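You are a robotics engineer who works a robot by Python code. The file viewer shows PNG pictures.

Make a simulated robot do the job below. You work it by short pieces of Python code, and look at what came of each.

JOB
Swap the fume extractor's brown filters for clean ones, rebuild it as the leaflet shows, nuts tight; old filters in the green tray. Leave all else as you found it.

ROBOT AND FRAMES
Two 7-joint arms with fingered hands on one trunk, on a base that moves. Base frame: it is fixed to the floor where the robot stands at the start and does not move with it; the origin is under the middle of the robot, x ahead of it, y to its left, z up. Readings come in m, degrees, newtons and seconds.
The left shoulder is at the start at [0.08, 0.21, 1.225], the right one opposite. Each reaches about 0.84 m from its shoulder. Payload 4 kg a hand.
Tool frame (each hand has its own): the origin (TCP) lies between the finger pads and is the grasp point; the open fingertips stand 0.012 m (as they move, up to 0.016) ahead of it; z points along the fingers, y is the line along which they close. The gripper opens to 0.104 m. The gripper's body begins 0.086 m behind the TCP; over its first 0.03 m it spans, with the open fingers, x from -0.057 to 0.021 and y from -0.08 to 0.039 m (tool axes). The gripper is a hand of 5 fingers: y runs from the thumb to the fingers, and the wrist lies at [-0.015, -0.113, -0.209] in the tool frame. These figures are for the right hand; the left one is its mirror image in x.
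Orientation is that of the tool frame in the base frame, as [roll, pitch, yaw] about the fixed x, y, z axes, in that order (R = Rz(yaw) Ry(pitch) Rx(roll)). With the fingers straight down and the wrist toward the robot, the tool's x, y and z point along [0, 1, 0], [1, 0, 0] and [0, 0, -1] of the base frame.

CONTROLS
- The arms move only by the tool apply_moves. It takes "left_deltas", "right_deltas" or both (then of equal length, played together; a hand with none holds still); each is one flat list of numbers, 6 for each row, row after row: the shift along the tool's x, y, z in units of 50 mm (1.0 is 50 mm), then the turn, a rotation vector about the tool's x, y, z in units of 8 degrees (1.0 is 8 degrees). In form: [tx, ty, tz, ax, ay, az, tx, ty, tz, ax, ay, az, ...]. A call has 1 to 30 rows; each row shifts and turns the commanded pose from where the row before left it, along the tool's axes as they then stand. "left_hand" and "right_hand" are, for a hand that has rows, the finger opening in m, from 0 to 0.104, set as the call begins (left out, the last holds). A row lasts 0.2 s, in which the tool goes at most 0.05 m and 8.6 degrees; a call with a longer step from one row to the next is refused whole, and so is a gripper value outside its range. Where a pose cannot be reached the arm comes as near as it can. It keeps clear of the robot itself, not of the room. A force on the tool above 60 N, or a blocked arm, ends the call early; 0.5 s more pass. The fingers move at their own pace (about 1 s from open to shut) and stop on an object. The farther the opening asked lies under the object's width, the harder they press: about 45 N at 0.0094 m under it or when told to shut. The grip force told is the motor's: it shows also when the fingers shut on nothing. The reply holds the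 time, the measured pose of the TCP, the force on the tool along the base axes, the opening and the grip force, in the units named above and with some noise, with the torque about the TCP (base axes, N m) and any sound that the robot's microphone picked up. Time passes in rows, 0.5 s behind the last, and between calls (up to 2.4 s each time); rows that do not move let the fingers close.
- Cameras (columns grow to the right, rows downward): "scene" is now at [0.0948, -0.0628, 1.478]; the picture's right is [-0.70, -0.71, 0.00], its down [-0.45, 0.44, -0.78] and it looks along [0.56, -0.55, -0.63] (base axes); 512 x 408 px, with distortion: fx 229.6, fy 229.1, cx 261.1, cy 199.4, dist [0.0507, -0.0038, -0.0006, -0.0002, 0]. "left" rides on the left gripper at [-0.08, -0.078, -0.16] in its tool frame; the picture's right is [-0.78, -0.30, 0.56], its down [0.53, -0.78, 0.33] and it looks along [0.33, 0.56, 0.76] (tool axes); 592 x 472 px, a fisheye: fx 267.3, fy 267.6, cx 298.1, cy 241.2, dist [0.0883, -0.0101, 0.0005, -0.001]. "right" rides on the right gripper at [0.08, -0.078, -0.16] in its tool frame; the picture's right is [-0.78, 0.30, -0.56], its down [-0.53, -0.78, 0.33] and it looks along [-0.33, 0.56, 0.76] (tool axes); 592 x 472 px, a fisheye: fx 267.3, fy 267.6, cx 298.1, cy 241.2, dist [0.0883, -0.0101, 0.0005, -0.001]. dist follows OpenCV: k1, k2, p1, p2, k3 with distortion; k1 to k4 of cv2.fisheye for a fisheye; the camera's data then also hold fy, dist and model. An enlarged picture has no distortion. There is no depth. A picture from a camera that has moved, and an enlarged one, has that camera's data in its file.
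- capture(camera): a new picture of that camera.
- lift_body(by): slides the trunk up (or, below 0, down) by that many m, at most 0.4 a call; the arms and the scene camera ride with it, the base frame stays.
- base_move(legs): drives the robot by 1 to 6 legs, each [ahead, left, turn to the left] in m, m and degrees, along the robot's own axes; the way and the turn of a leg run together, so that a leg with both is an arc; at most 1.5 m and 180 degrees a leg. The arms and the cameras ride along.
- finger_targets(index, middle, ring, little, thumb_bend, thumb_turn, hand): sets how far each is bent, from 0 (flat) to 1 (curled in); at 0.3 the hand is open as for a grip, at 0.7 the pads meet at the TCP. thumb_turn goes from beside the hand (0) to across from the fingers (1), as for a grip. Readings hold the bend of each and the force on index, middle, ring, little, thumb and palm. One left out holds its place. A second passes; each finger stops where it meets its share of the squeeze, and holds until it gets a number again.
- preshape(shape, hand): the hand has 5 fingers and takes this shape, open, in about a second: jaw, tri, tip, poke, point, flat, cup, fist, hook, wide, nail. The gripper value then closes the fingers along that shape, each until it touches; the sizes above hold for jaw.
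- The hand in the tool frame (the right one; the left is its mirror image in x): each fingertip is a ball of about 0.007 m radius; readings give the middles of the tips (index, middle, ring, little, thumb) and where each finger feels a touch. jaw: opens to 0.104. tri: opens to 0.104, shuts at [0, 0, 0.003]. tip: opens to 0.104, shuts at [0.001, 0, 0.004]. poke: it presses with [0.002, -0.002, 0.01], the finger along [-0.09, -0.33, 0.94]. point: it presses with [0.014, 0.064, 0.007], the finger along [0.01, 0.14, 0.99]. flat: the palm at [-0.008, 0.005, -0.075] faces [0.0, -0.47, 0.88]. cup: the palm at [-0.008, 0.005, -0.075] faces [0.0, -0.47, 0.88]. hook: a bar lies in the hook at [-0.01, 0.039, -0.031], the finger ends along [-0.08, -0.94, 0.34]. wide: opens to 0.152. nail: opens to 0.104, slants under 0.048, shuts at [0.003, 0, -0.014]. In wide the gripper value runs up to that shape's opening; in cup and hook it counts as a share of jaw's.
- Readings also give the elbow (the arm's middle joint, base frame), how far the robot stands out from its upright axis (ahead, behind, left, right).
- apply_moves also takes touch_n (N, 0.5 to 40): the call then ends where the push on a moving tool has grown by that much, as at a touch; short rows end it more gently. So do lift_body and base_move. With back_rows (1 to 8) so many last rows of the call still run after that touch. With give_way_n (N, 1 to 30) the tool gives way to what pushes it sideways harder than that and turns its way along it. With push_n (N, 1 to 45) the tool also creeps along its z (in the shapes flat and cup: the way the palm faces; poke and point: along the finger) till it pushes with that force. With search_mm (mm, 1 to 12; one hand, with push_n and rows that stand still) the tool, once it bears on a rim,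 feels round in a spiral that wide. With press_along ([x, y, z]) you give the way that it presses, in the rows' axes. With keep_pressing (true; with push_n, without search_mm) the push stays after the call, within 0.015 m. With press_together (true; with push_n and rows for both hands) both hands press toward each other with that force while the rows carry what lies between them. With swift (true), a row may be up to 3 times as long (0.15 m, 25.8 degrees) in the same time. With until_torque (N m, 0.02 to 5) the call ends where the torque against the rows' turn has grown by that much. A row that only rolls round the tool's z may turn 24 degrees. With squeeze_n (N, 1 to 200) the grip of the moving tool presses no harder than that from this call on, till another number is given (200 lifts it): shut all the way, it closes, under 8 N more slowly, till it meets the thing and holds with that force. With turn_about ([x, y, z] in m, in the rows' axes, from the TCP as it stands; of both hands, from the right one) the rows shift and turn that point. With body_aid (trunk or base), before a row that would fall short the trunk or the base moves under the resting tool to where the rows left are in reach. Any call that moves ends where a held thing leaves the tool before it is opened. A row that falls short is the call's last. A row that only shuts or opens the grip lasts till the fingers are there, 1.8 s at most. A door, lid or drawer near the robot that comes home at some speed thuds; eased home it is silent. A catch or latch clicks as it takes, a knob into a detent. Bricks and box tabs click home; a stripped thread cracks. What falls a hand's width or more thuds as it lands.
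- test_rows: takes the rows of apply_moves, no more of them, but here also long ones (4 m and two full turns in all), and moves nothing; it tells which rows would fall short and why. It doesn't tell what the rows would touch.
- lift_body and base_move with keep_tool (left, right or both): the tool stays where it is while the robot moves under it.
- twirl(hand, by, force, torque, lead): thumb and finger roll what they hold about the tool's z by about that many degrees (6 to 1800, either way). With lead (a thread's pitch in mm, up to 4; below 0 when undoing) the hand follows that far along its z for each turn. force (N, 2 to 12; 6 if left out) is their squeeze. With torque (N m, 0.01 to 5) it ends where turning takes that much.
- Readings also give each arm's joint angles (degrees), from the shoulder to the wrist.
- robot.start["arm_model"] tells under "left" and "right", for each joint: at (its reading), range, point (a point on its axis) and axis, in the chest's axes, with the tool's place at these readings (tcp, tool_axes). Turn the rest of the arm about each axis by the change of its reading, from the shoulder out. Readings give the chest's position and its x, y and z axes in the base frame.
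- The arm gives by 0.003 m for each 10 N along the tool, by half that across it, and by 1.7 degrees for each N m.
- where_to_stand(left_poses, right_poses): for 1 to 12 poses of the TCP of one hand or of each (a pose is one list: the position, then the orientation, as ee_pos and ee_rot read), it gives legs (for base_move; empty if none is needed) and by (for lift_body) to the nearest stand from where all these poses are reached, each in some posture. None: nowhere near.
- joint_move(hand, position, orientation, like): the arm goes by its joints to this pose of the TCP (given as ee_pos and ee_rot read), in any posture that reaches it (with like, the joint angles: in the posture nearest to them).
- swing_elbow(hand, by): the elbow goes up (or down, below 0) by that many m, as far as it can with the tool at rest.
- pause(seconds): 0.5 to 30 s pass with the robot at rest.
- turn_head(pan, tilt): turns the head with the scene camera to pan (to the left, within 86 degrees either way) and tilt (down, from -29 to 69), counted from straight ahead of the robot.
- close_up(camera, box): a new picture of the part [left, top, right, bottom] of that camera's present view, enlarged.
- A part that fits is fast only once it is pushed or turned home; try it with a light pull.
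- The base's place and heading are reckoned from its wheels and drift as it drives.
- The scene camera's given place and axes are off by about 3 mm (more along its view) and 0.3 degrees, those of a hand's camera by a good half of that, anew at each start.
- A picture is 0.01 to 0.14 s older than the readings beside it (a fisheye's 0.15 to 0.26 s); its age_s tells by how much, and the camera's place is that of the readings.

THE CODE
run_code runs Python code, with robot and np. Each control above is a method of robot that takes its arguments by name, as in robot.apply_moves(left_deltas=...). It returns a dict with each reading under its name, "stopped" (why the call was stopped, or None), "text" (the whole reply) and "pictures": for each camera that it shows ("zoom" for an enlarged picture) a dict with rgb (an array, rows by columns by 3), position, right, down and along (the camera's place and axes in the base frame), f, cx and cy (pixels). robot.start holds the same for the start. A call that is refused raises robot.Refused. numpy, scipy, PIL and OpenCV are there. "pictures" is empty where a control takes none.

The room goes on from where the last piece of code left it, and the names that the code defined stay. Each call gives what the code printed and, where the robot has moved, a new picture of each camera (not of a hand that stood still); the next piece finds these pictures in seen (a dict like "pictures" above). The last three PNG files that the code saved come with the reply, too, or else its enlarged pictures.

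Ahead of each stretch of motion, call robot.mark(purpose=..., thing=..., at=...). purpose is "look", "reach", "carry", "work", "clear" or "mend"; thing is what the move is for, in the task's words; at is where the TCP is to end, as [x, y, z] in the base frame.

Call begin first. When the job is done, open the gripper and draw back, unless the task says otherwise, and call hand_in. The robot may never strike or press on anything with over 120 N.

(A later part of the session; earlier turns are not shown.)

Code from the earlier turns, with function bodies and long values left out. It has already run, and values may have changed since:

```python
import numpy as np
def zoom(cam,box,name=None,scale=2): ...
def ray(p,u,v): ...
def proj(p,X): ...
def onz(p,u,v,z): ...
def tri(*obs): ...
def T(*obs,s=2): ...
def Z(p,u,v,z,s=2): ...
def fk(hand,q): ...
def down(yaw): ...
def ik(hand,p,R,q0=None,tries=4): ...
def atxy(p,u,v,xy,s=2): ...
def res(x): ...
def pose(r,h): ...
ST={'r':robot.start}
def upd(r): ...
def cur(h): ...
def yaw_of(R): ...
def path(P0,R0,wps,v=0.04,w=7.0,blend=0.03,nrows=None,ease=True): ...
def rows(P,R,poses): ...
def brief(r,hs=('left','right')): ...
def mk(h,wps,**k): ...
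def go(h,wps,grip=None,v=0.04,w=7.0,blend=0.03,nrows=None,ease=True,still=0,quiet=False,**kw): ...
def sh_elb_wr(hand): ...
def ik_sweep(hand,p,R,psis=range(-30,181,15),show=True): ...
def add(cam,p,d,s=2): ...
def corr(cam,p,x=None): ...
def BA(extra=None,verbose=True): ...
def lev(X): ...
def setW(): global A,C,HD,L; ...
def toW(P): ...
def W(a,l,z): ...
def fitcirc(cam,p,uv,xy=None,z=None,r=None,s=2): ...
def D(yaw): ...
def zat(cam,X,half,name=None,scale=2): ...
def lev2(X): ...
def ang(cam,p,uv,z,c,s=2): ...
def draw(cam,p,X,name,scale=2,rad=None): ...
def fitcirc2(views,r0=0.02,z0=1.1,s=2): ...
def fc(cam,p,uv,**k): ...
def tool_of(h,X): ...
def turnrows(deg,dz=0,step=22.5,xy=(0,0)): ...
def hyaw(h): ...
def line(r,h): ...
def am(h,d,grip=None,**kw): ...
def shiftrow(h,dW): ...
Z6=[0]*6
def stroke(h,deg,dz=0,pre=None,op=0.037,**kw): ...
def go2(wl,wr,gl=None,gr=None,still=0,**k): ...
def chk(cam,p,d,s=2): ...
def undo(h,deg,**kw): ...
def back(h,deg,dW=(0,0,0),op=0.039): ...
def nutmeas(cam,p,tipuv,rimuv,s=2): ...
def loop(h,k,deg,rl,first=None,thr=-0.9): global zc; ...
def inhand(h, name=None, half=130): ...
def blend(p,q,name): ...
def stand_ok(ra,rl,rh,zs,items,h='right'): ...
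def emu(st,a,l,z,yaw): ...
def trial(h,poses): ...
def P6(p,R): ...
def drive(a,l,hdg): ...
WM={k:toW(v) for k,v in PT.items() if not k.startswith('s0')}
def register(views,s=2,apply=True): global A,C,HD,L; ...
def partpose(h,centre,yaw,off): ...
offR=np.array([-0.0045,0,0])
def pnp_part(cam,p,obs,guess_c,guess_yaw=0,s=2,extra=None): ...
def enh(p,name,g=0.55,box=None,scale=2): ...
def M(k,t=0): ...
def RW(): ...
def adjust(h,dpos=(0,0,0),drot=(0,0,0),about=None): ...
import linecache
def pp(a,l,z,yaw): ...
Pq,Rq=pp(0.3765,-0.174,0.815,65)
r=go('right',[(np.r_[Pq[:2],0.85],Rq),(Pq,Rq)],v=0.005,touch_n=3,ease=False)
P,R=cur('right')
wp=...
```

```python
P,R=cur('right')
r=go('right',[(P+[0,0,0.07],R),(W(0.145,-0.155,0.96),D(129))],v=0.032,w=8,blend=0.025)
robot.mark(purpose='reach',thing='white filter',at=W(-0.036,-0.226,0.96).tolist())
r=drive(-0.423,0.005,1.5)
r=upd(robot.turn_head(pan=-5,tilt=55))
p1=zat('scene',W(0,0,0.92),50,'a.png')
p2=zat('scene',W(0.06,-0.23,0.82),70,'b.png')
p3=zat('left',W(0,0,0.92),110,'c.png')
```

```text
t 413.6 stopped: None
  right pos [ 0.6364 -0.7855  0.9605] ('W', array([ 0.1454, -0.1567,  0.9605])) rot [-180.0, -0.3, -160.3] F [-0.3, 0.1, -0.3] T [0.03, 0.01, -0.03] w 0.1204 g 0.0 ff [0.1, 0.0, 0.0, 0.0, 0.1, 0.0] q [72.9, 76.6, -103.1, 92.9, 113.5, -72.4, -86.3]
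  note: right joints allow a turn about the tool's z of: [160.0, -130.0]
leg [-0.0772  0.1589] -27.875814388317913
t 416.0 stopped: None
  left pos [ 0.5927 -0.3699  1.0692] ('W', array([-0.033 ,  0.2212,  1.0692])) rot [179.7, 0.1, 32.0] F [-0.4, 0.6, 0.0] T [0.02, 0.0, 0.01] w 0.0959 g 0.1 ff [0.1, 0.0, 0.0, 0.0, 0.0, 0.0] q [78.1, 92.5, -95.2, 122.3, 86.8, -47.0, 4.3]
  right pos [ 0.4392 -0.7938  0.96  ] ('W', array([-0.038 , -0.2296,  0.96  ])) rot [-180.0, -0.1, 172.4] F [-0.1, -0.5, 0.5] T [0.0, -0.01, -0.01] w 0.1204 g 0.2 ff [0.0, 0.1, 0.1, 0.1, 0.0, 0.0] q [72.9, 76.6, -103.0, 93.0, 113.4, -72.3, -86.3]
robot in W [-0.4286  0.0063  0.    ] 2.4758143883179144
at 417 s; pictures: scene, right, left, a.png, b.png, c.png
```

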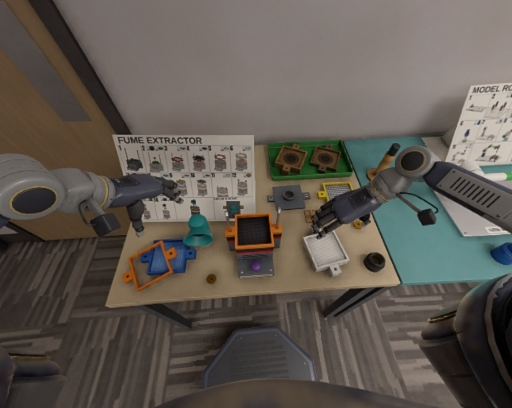

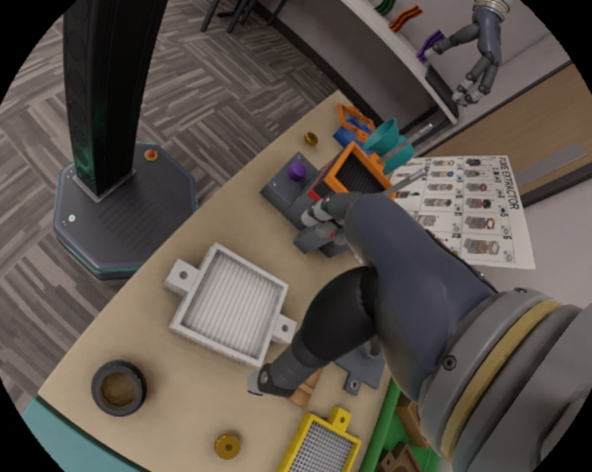

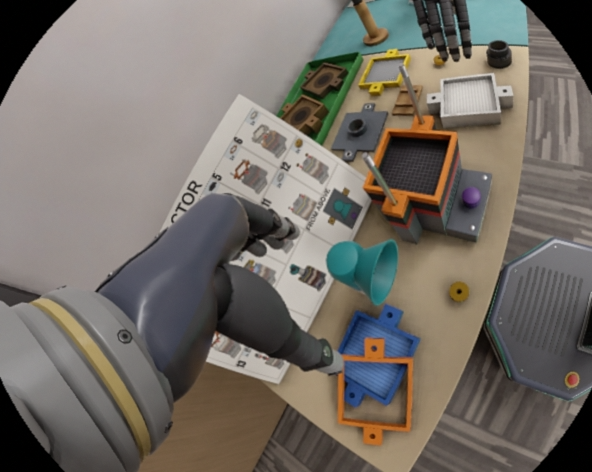

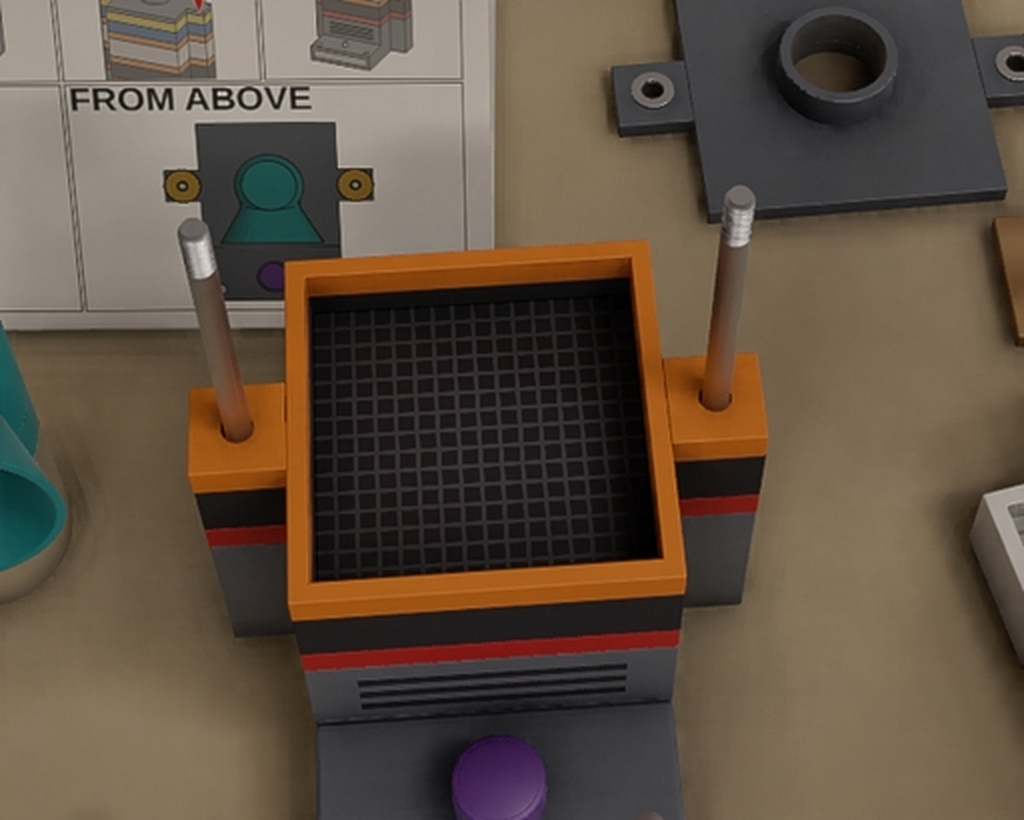

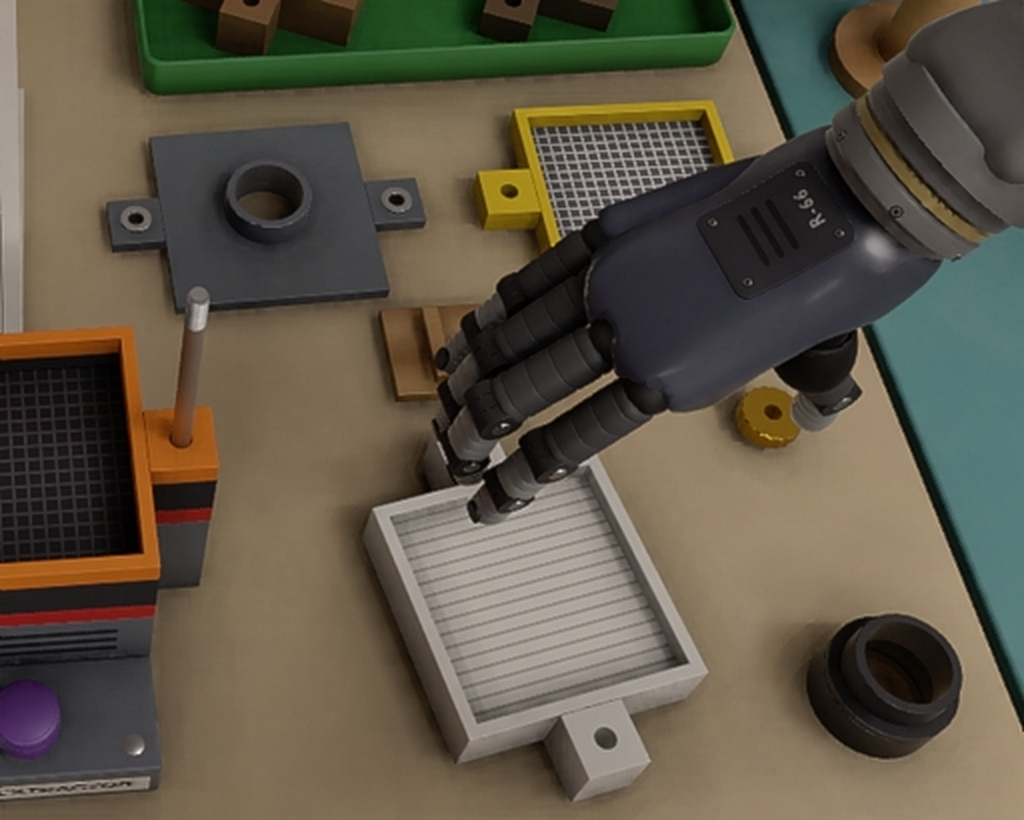

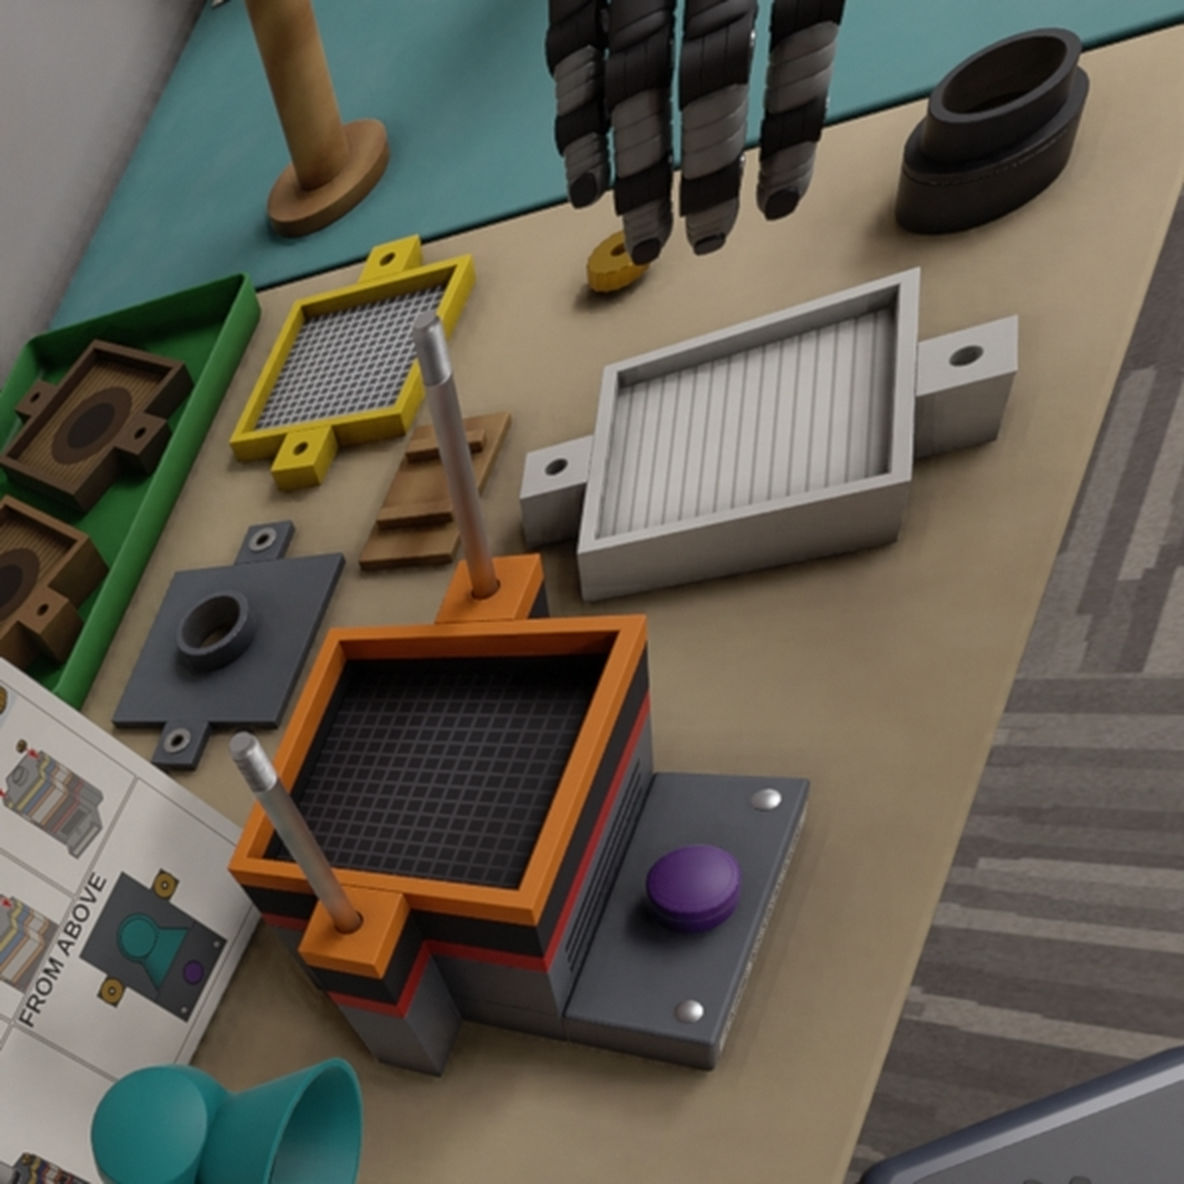

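```python
V=[('scene',p1,dict(rodL=(193,231),rodR=(739,197))),
('scene',p2,dict(rodR=(198,295),whF=(605,738),wFR=(707,671),wFL=(466,741),wBL=(372,510),scR=(134,745),wdBL=(381,310))),
('left',p3,dict(rodL=(243,742),rodR=(426,320),scL=(689,1011),scR=(766,799),whB=(556,467),whF=(966,355),wFR=(920,268),wBR=(606,366),wBL=(580,548),wFL=(912,478)))]
register(V)
for c,p,d in V: print(c); chk(c,p,d)
print({k:np.round(WM[k],4) for k in ['whB','whF','wFR','wFL','wBL','wBR','rodL','rodR','scL','scR']})
p4=zat('right',W(-0.036,-0.226,0.83),85,'a.png')
p5=zat('right',W(0,0,0.97),70,'b.png')
```

```text
shift [2.4973 9.593 ] turn 0.9919189412768148 res {'scene:rodL': 1.3, 'scene:rodR': 1.0, 'scene:whF': 0.6, 'scene:wFR': 0.6, 'scene:wFL': 2.0, 'scene:wBL': 1.1, 'scene:scR': 0.5, 'scene:wdBL': 0.8, 'left:rodL': 0.8, 'left:rodR': 0.9, 'left:scL': 1.6, 'left:scR': 1.6, 'left:whB': 0.7, 'left:whF': 0.5, 'left:wFR': 0.1, 'left:wBR': 0.1, 'left:wBL': 2.7, 'left:wFL': 0.7}
scene
rodL [-1.4819  0.0871]
rodR [-0.2864  1.0759]
scene
rodR [-0.2327  0.9982]
whF [-0.5391  0.4463]
wFR [0.0028 0.6015]
wFL [-0.6137  2.0002]
wBL [-1.1103  0.5588]
scR [-0.0122  0.5214]
wdBL [-0.7002 -0.3873]
left
rodL [ 0.3803 -1.0038]
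rodR [ 1.029  -0.7849]
scL [ 0.4635 -1.6689]
scR [ 0.6611 -1.721 ]
whB [0.657  0.3349]
whF [ 0.5169 -0.1697]
wFR [-0.0189  0.2324]
wBR [ 0.1013 -0.1673]
wBL [ 0.9291 -3.6465]
wFL [ 0.4341 -0.7209]
{'whB': array([ 0.0309, -0.212 ,  0.8334]), 'whF': array([-0.1038, -0.2404,  0.8335]), 'wFR': array([-0.0783, -0.2913,  0.8324]), 'wFL': array([-0.1013, -0.1842,  0.8331]), 'wBL': array([ 0.0058, -0.1615,  0.8322]), 'wBR': array([ 0.0281, -0.2685,  0.8331]), 'rodL': array([-0.0004,  0.0686,  1.0264]), 'rodR': array([ 0.    , -0.0694,  1.0269]), 'scL': array([-0.0943,  0.0431,  0.8281]), 'scR': array([-0.0936, -0.0456,  0.8282])}
at 417 s; pictures: a.png, b.png
```

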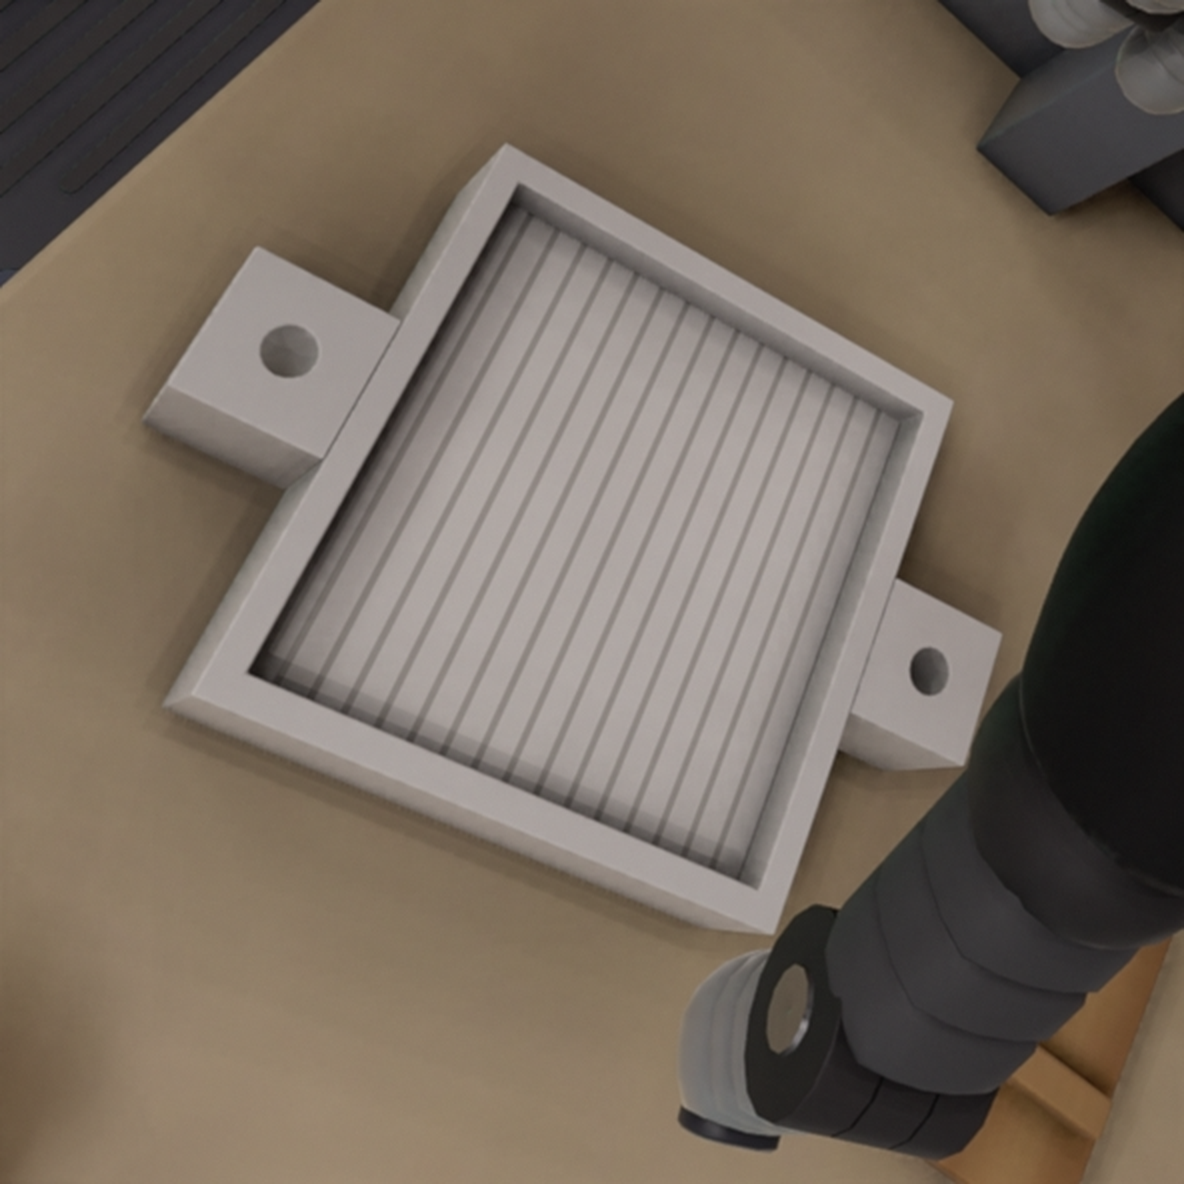

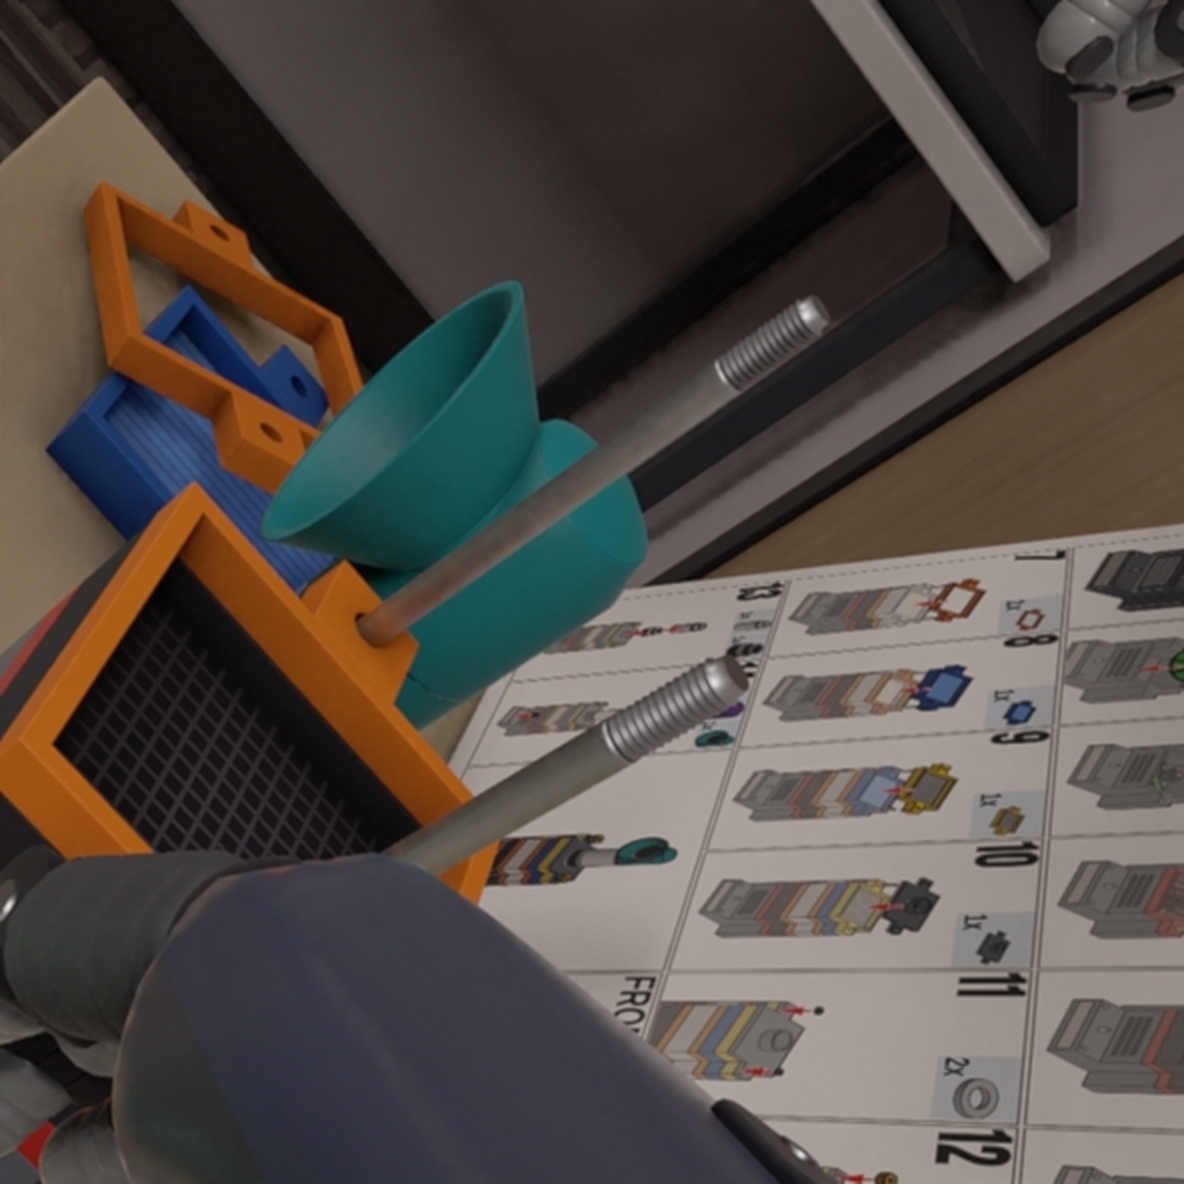

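```python
oW=[(M('hL'),(289,351)),(M('hR'),(929,671)),(M('BL'),(507,144)),(M('BR'),(953,402)),(M('FL'),(194,697)),(M('FR'),(774,934)),(M('eLB'),(258,247)),(M('eLF'),(169,386)),(M('eRB'),(1002,634)),(M('eRF'),(964,765)),(M('iLB'),(400,319)),(M('iLF'),(323,459))]
print(pnp_part('right',p4,oW,(-0.036,-0.226,0.832),102))
q=corr('right',p4)
print(toW(Z(q,289,351,0.8325)),toW(Z(q,929,671,0.8325)))
q5=corr('right',p5); q3=corr('left',p3); q1=corr('scene',p1)
for nm,o in dict(L=[(q5,819,314),(q3,243,742),(q1,193,231)],R=[(q5,733,674),(q3,426,320),(q1,739,197)]).items():
    x=T(*o); print(nm,x if isinstance(x,tuple) else toW(x), toW(x[0]) if isinstance(x,tuple) else '')
print(toW(cur('right')[0]),hyaw('right'),toW(cur('left')[0]),hyaw('left'))
```

```text
(array([-0.0392, -0.2277,  0.8309]), array([ -0.255 ,   0.3049, 101.8758]), array([0.17, 0.06, 0.38, 0.14, 0.58, 0.2 , 0.2 , 0.25, 0.32, 0.3 , 0.78,
       0.38]))
[-0.1068 -0.2425  0.8325] [ 0.0276 -0.2141  0.8325]
L (array([ 0.573 , -0.5143,  1.0265]), [0.0016, 0.0016, 0.0002]) [-0.0019  0.0685  1.0265]
R (array([ 0.5311, -0.6449,  1.0265]), [0.0023, 0.0018, 0.0007]) [-0.0007 -0.0686  1.0265]
[-0.0412 -0.239   0.9598] 100.6838954470411 [-0.0285  0.2113  1.0692] -39.71558094966417
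at 417 s; pictures: none, as the robot has not moved
```

```python
G=partpose('right',W(-0.0388,-0.2274,0.8215),101.9,offR)
robot.mark(purpose='reach',thing='white filter',at=G[0].tolist())
r=go('right',[(G[0]+[0,0,0.06],G[1]),G],grip=0.127,v=0.022,blend=0.02)
w0=inhand('right','a.png',170)
r=am('right',Z6*3,0.095,squeeze_n=17); brief(r,('right',)); print(r['right_touch'])
w1=inhand('right','b.png',170)
```

```text
t 419.3 stopped: None
  right pos [ 0.4413 -0.7842  0.8211] ('W', array([-0.0423, -0.2291,  0.8211])) rot [-179.9, 0.1, 173.4] F [0.4, 0.3, -0.3] T [0.01, 0.0, 0.0] w 0.1261 g 0.1 ff [0.0, 0.0, 0.0, 0.0, 0.0, 0.0] q [68.5, 61.3, -113.0, 77.1, 105.6, -63.1, -98.9]
  note: right joints allow a turn about the tool's z of: [200.0, -120.0]
420.7 W [-0.041 -0.23   0.823] yaw 101.8 F [0.2, 0.5, 3.7] Tz -0.09 w 0.1053 ff [7.8, 0.3, 1.0, 0.0, 9.1, 0.0] 
t 420.7 stopped: None
  right pos [ 0.4423 -0.7855  0.823 ] ('W', array([-0.041, -0.23 ,  0.823])) rot [180.0, 0.0, 173.5] F [0.2, 0.5, 3.7] T [-0.04, 0.01, -0.09] w 0.1053 g 4.5 ff [7.8, 0.3, 1.0, 0.0, 9.1, 0.0] q [68.4, 61.5, -112.8, 77.1, 105.8, -63.5, -98.9]
  note: right joints allow a turn about the tool's z of: [200.0, -120.0]
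[[0.0068, 0.0531, -0.0075], [-0.0102, 0.0526, 0.0042], [-0.0271, 0.0528, -0.0004], None, [0.0013, -0.0573, -0.0077]]
at 421 s; pictures: scene, right, a.png, b.png
```

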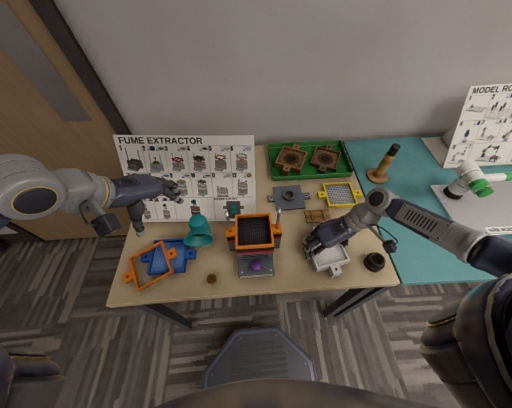

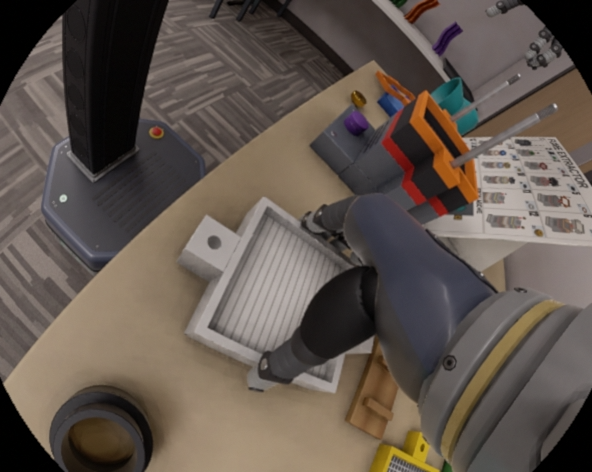

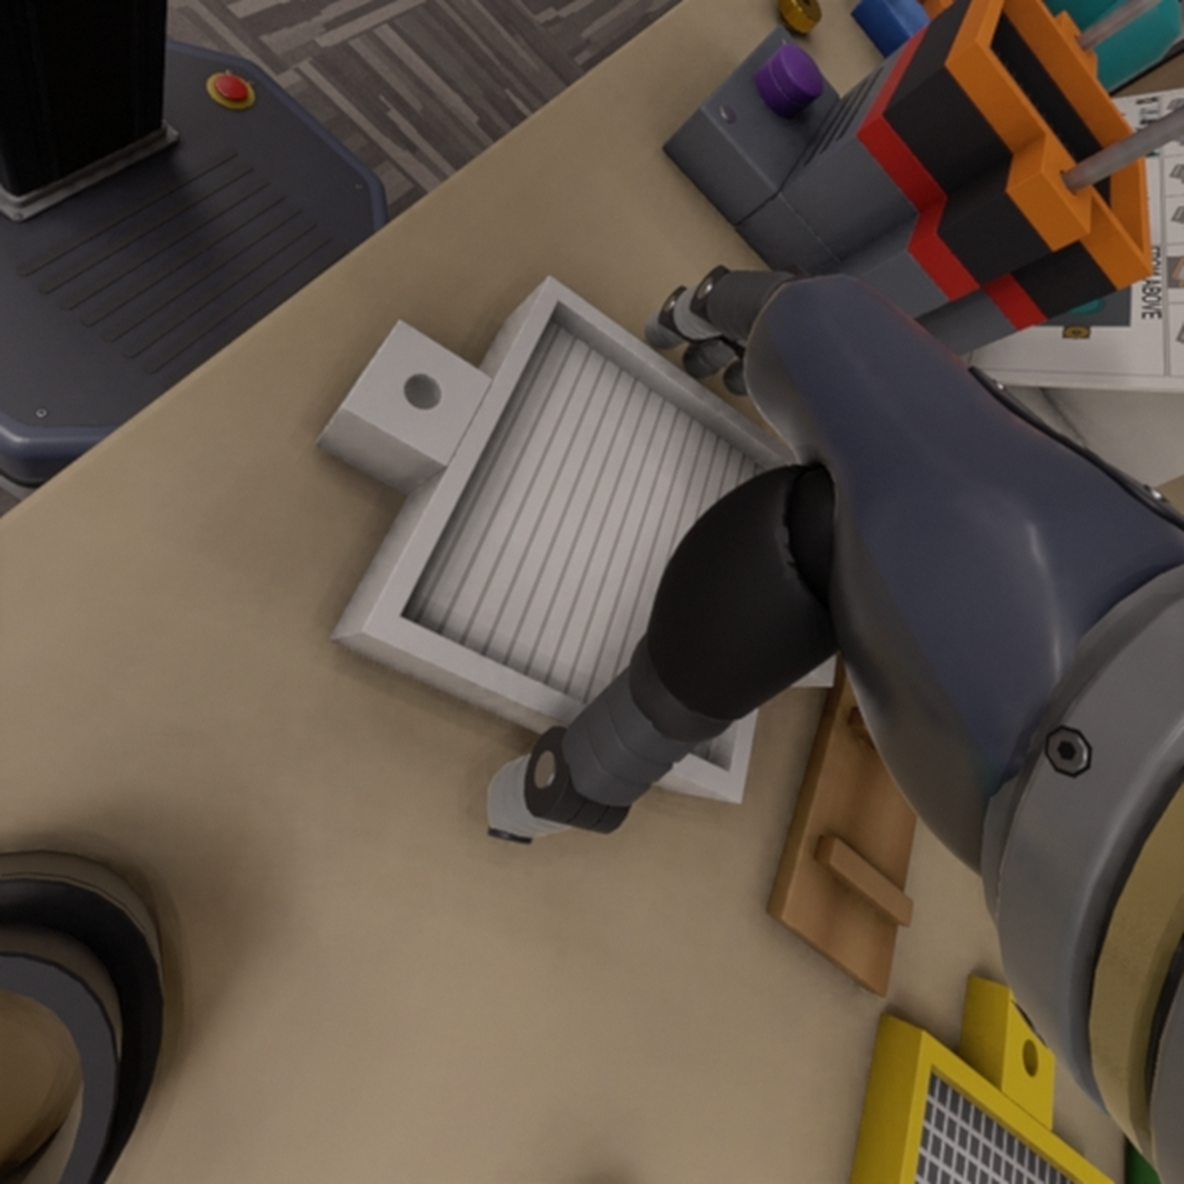

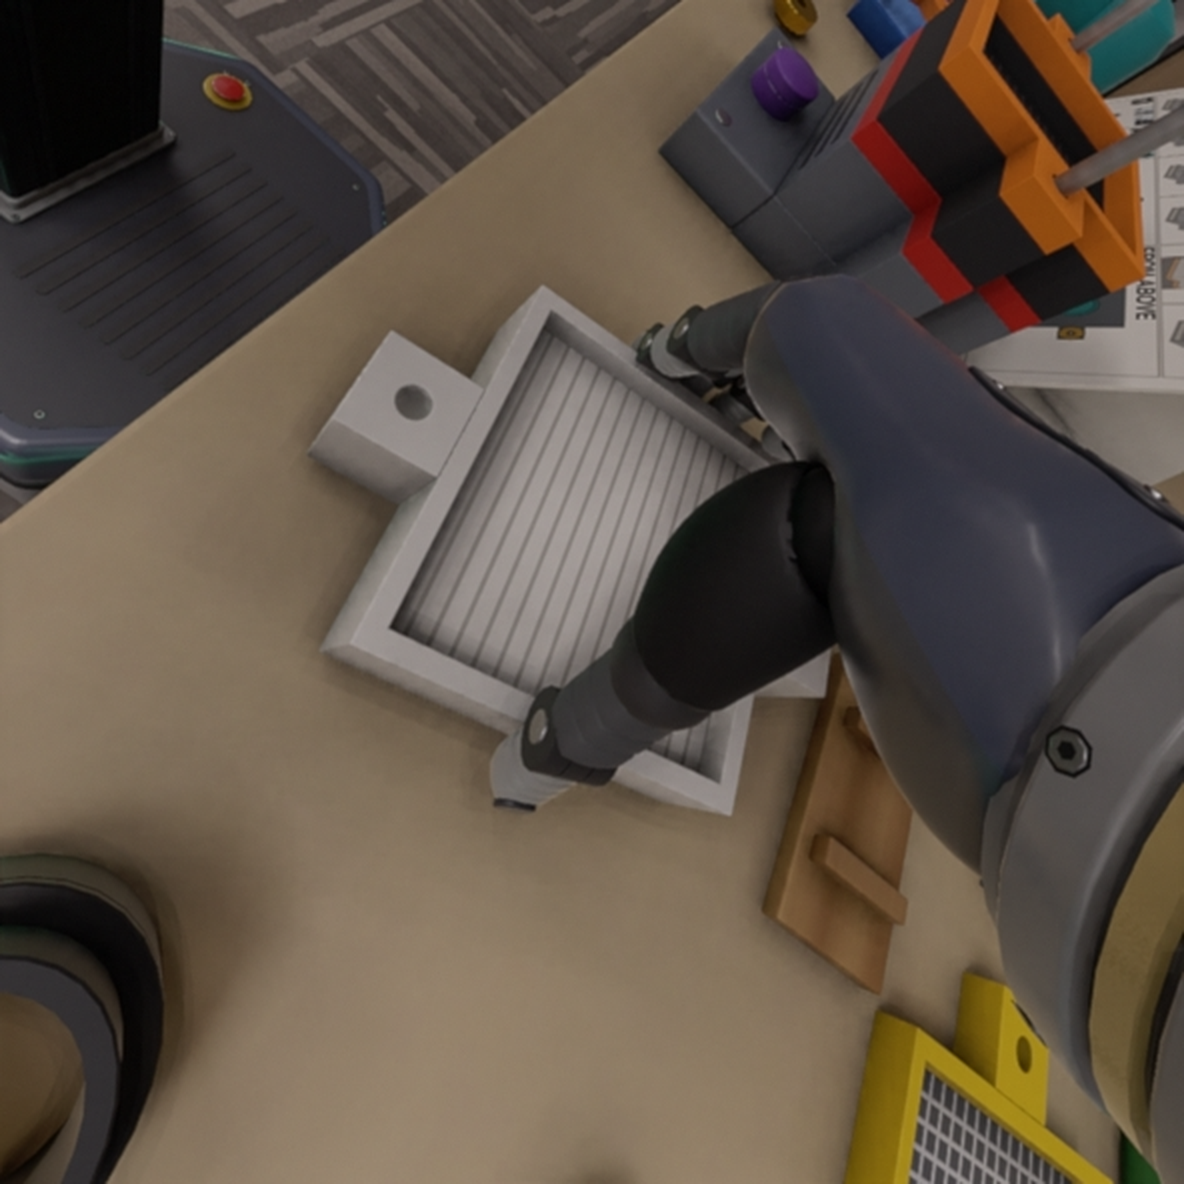

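```python
r=am('right',Z6*2); print(r['right_touch'],r['right_grasp_force'])
oW=[(M('hL'),(413,402)),(M('BL'),(543,286)),(M('FL'),(352,644)),(M('FR'),(731,814)),(M('eLB'),(391,331)),(M('eLF'),(334,419)),(M('eRF'),(825,697)),(M('iLB'),(483,388)),(M('iLF'),(436,477))]
c_,e_,res=pnp_part('right',w1,oW,(-0.036,-0.226,0.832),102); print(c_,e_,res)
P,R=cur('right'); offW=R.T@(W(*c_)-P); print('off',offW)
if r['right_grasp_force']>12:
    robot.mark(purpose='carry',thing='white filter',at=W(0,0.0045,0.943).tolist())
    off=np.r_[offW[:2],0]
    wp=[(P+[0,0,0.07],R),partpose('right',W(-0.02,-0.20,1.03),45,off),partpose('right',W(-0.005,-0.15,1.075),15,off),partpose('right',W(0,0,1.072),0,off),partpose('right',W(0,0,1.058),0,off)]
    d=mk('right',wp,v=0.028,blend=0.025); t=robot.test_rows(right_deltas=d)['text']; print(len(d)//6,t[:200])
    if 'every row' in t:
        r=go('right',wp,v=0.028,blend=0.025); print(r['right_touch'])
        w2=inhand('right','a.png',150); l2=zat('left',W(0,0,1.035),75,'b.png'); s2=zat('scene',W(0,0,1.03),50,'c.png')
```

```text
421.1 W [-0.0409 -0.2303  0.8232] yaw 101.9 F [-0.2, -0.8, 5.2] Tz -0.03 w 0.1064 ff [9.9, 1.2, 1.4, 0.1, 13.4, 0.0] 
[[0.0069, 0.054, -0.0083], [-0.0104, 0.0545, 0.0028], [-0.0274, 0.0523, 0.0], None, [0.0014, -0.0558, -0.0083]] 5.5
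[-0.0387 -0.2299  0.8289] [ -0.5903  -0.213  101.6689] [0.2  0.47 0.66 0.16 0.21 0.47 0.2  0.76 0.5 ]
off [-0.0022 -0.0001 -0.0057]
at 421 s; pictures: scene
```

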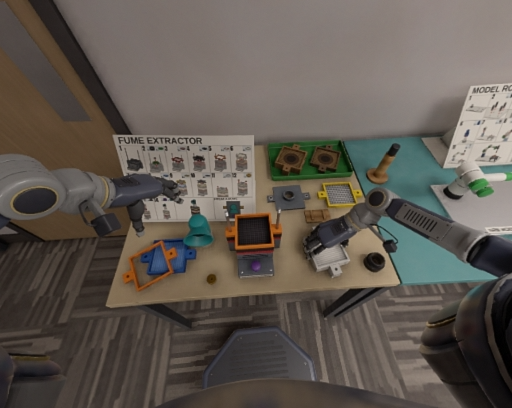

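```python
robot.mark(purpose='carry',thing='white filter',at=W(0,0.003,0.943).tolist())
P,R=cur('right'); off=np.r_[offW[:2],0]
r=go('right',[(P+[0,0,0.03],R)],v=0.012,ease=False); print(r['right_touch'])
if r['right_finger forces'][4]>9 and not r['stopped']:
    wp=[(P+[0,0,0.08],R),partpose('right',W(-0.02,-0.20,1.03),45,off),partpose('right',W(-0.005,-0.15,1.075),15,off),partpose('right',W(0,0,1.072),0,off),partpose('right',W(0,0,1.058),0,off)]
    d=mk('right',wp,v=0.028,blend=0.025); t=robot.test_rows(right_deltas=d)['text']; print(len(d)//6,t[:200])
    if 'every row' in t:
        r=go('right',wp,v=0.028,blend=0.025); print(r['right_touch'])
        w2=inhand('right','a.png',150); l2=zat('left',W(0,0,1.035),75,'b.png'); s2=zat('scene',W(0,0,1.03),50,'c.png')
```

```text
t 422.9 stopped: None
  right pos [ 0.4428 -0.7832  0.8527] ('W', array([-0.0412, -0.2276,  0.8527])) rot [180.0, 0.0, 173.7] F [0.2, 0.5, 0.1] T [-0.02, 0.0, 0.01] w 0.095 g 0.1 ff [0.1, 0.0, 0.1, 0.1, 0.0, 0.0] q [69.5, 64.1, -111.0, 81.7, 105.8, -65.3, -95.4]
  note: right joints allow a turn about the tool's z of: [200.0, -130.0]
Traceback (most recent call last):
  File "code104", line 3, in <module>
    r=go('right',[(P+[0,0,0.03],R)],v=0.012,ease=False); print(r['right_touch'])
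                                                               ~^^^^^^^^^^^^^^^
KeyError: 'right_touch'
at 423 s; pictures: scene, right
```

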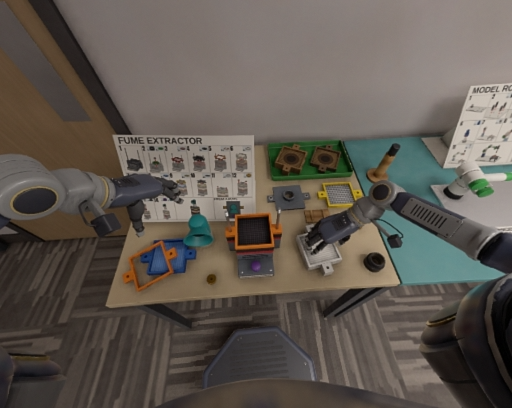

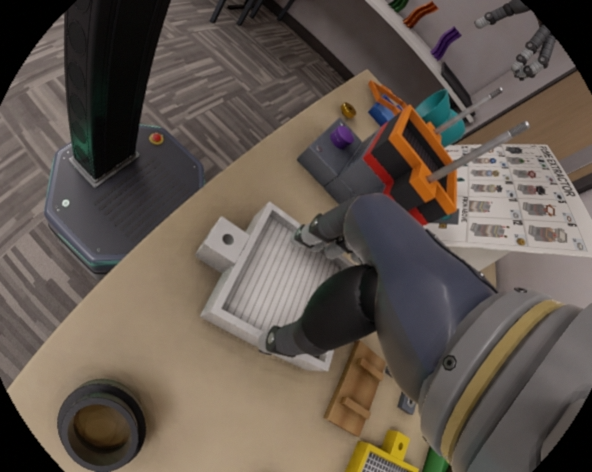

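```python
print(ST['r']['text'][-700:])
w3=inhand('right','a.png',170)
s3=zat('scene',W(-0.03,-0.22,0.82),45,'b.png')
```

```text
, 0.33, 0.33, 0.36, 0.34, 0.98]
right_finger forces: [0.1, 0.0, 0.1, 0.1, 0.0, 0.0]
right_fingertips: [[0.0065, 0.0487, 0.0046], [-0.0109, 0.0549, 0.0041], [-0.0273, 0.0557, 0.0005], [-0.0419, 0.0521, -0.0157], [-0.0006, -0.0485, 0.0038]]
right_joint angles: [69.5, 64.1, -111.0, 81.7, 105.8, -65.3, -95.4]
right_elbow: [0.166, -0.942, 1.1705]
right joints allow a turn about the tool's z of: [200.0, -130.0]
trunk travel left (down, up): [-0.668, 0.172]
robot x, y, heading: [0.1484, -0.4421, -16.8]
stands out: [0.479, 0.27, 0.574, 0.54]
chest position: [0.1543, -0.4432, 1.2936]
chest axes: [[0.9566, -0.2915, -0.002], [0.2915, 0.9566, 0.0001], [0.0019, -0.0007, 1.0]]
head pan, tilt: [-5.1, 55.0]
at 423 s; pictures: a.png, b.png
```

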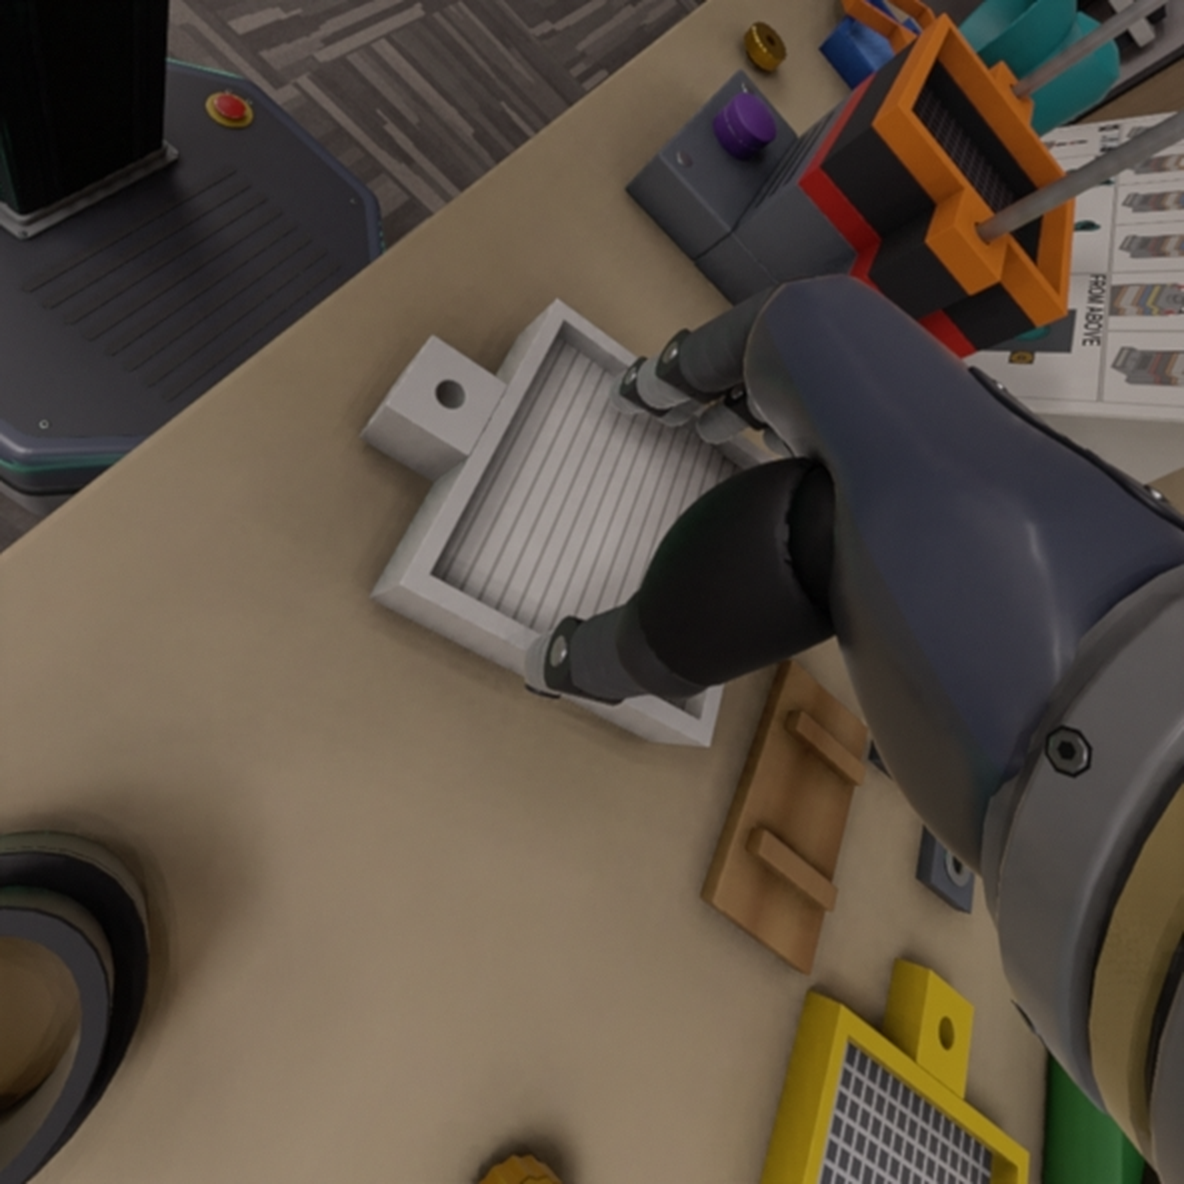

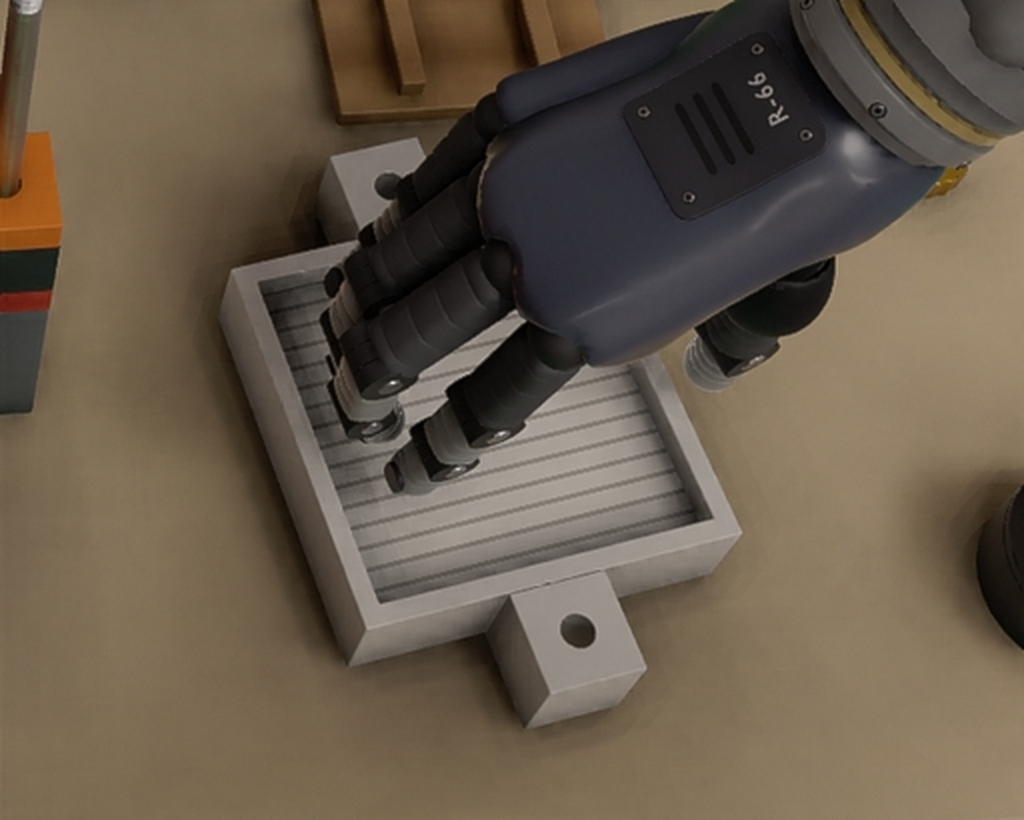

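```python
oW=[(M('hL'),(450,394)),(M('BL'),(557,299)),(M('FL'),(396,588)),(M('FR'),(709,746)),(M('eLB'),(435,335)),(M('eLF'),(386,405)),(M('iLB'),(506,383)),(M('iLF'),(469,456))]
oS=[(M('hL'),(577,631)),(M('FL'),(741,532)),(M('BL'),(368,629)),(M('BR'),(231,270)),(M('eLF'),(646,669)),(M('eLB'),(551,693)),(M('iLF'),(605,570)),(M('iLB'),(511,595)),(M('eRB'),(330,157)),(M('eRF'),(418,138))]
print(pnp_part('right',w3,oW,(-0.036,-0.216,0.832),102))
print(pnp_part('scene',s3,oS,(-0.036,-0.216,0.832),102))
print(pnp_part('right',w3,oW,(-0.036,-0.216,0.832),102,extra=[('scene',s3,oS)]))
print(ST['r']['right_bend'])
```

```text
(array([-0.0328, -0.2083,  0.8324]), array([ -0.4852,  -0.2945, 100.6614]), array([0.08, 0.48, 1.  , 0.32, 0.72, 0.3 , 1.02, 0.28]))
(array([-0.0292, -0.2067,  0.8298]), array([ -0.5337,  -0.2777, 100.8252]), array([0.25, 0.46, 0.33, 0.38, 0.48, 0.28, 0.26, 0.57, 0.15, 0.29]))
(array([-0.0312, -0.2066,  0.8314]), array([ -0.9214,  -1.5087, 100.9107]), array([1.78, 1.53, 2.31, 0.91, 1.18, 1.76, 2.65, 1.76, 1.68, 2.17, 1.59,
       1.01, 1.48, 1.59, 1.28, 0.99, 0.88, 0.69]))
[0.34, 0.33, 0.33, 0.36, 0.34, 0.98]
at 423 s; pictures: none, as the robot has not moved
```

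```python
G=partpose('right',W(-0.0318,-0.2076,0.8240),100.8,offR)
robot.mark(purpose='mend',thing='white filter',at=G[0].tolist())
r=go('right',[(G[0]+[0,0,0.026],G[1]),G],grip=0.127,v=0.008,blend=0.005)
r=am('right',Z6*3,0.095,squeeze_n=22); print(r['right_grasp_force'],r.get('right_touch'),r['right_fingertips'],r['right_bend'])
if r['right_grasp_force']<19:
    r=am('right',Z6*3); print(r['right_grasp_force'],r.get('right_touch'),r['right_fingertips'],r['right_bend'])
w1=inhand('right','b.png',170)
```

```text
t 425.3 stopped: None
  right pos [ 0.4526 -0.7668  0.8227] ('W', array([-0.037 , -0.209 ,  0.8227])) rot [180.0, -0.1, 172.7] F [0.4, -0.3, 0.4] T [0.03, 0.01, -0.05] w 0.1204 g 0.1 ff [0.1, 0.0, 0.1, 0.0, 0.0, 0.0] q [66.1, 60.6, -112.2, 77.9, 104.5, -61.8, -95.1]
  note: right joints allow a turn about the tool's z of: [200.0, -130.0]
427.2 W [-0.0358 -0.2096  0.8252] yaw 101.0 F [0.3, 0.5, 4.5] Tz 0.04 w 0.1051 ff [2.9, 0.0, 0.5, 0.1, 5.9, 0.0] 
5.0 [[0.0074, 0.0508, -0.0069], None, [-0.0268, 0.0515, -0.0004], None, [0.0007, -0.0594, -0.0059]] [[0.0059, 0.0586, 0.0036], [-0.0113, 0.0633, 0.0014], [-0.0266, 0.0578, -0.0003], [-0.0418, 0.0528, -0.0156], [0.0, -0.0687, -0.0047]] [0.3, 0.28, 0.32, 0.36, 0.11, 0.97]
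428.1 W [-0.0354 -0.21    0.8255] yaw 100.8 F [-0.4, -1.0, 4.9] Tz 0.03 w 0.1048 ff [2.9, 0.0, 1.0, 0.0, 6.1, 0.0] 
5.1 [[0.0066, 0.0509, -0.0068], None, [-0.0266, 0.051, -0.0006], None, [0.0014, -0.0592, -0.0057]] [[0.0066, 0.0605, 0.0024], [-0.0113, 0.0633, 0.0014], [-0.0266, 0.0578, -0.0003], [-0.0418, 0.0528, -0.0156], [0.0, -0.0687, -0.0047]] [0.29, 0.28, 0.32, 0.35, 0.12, 0.97]
at 428 s; pictures: scene, right, b.png
```

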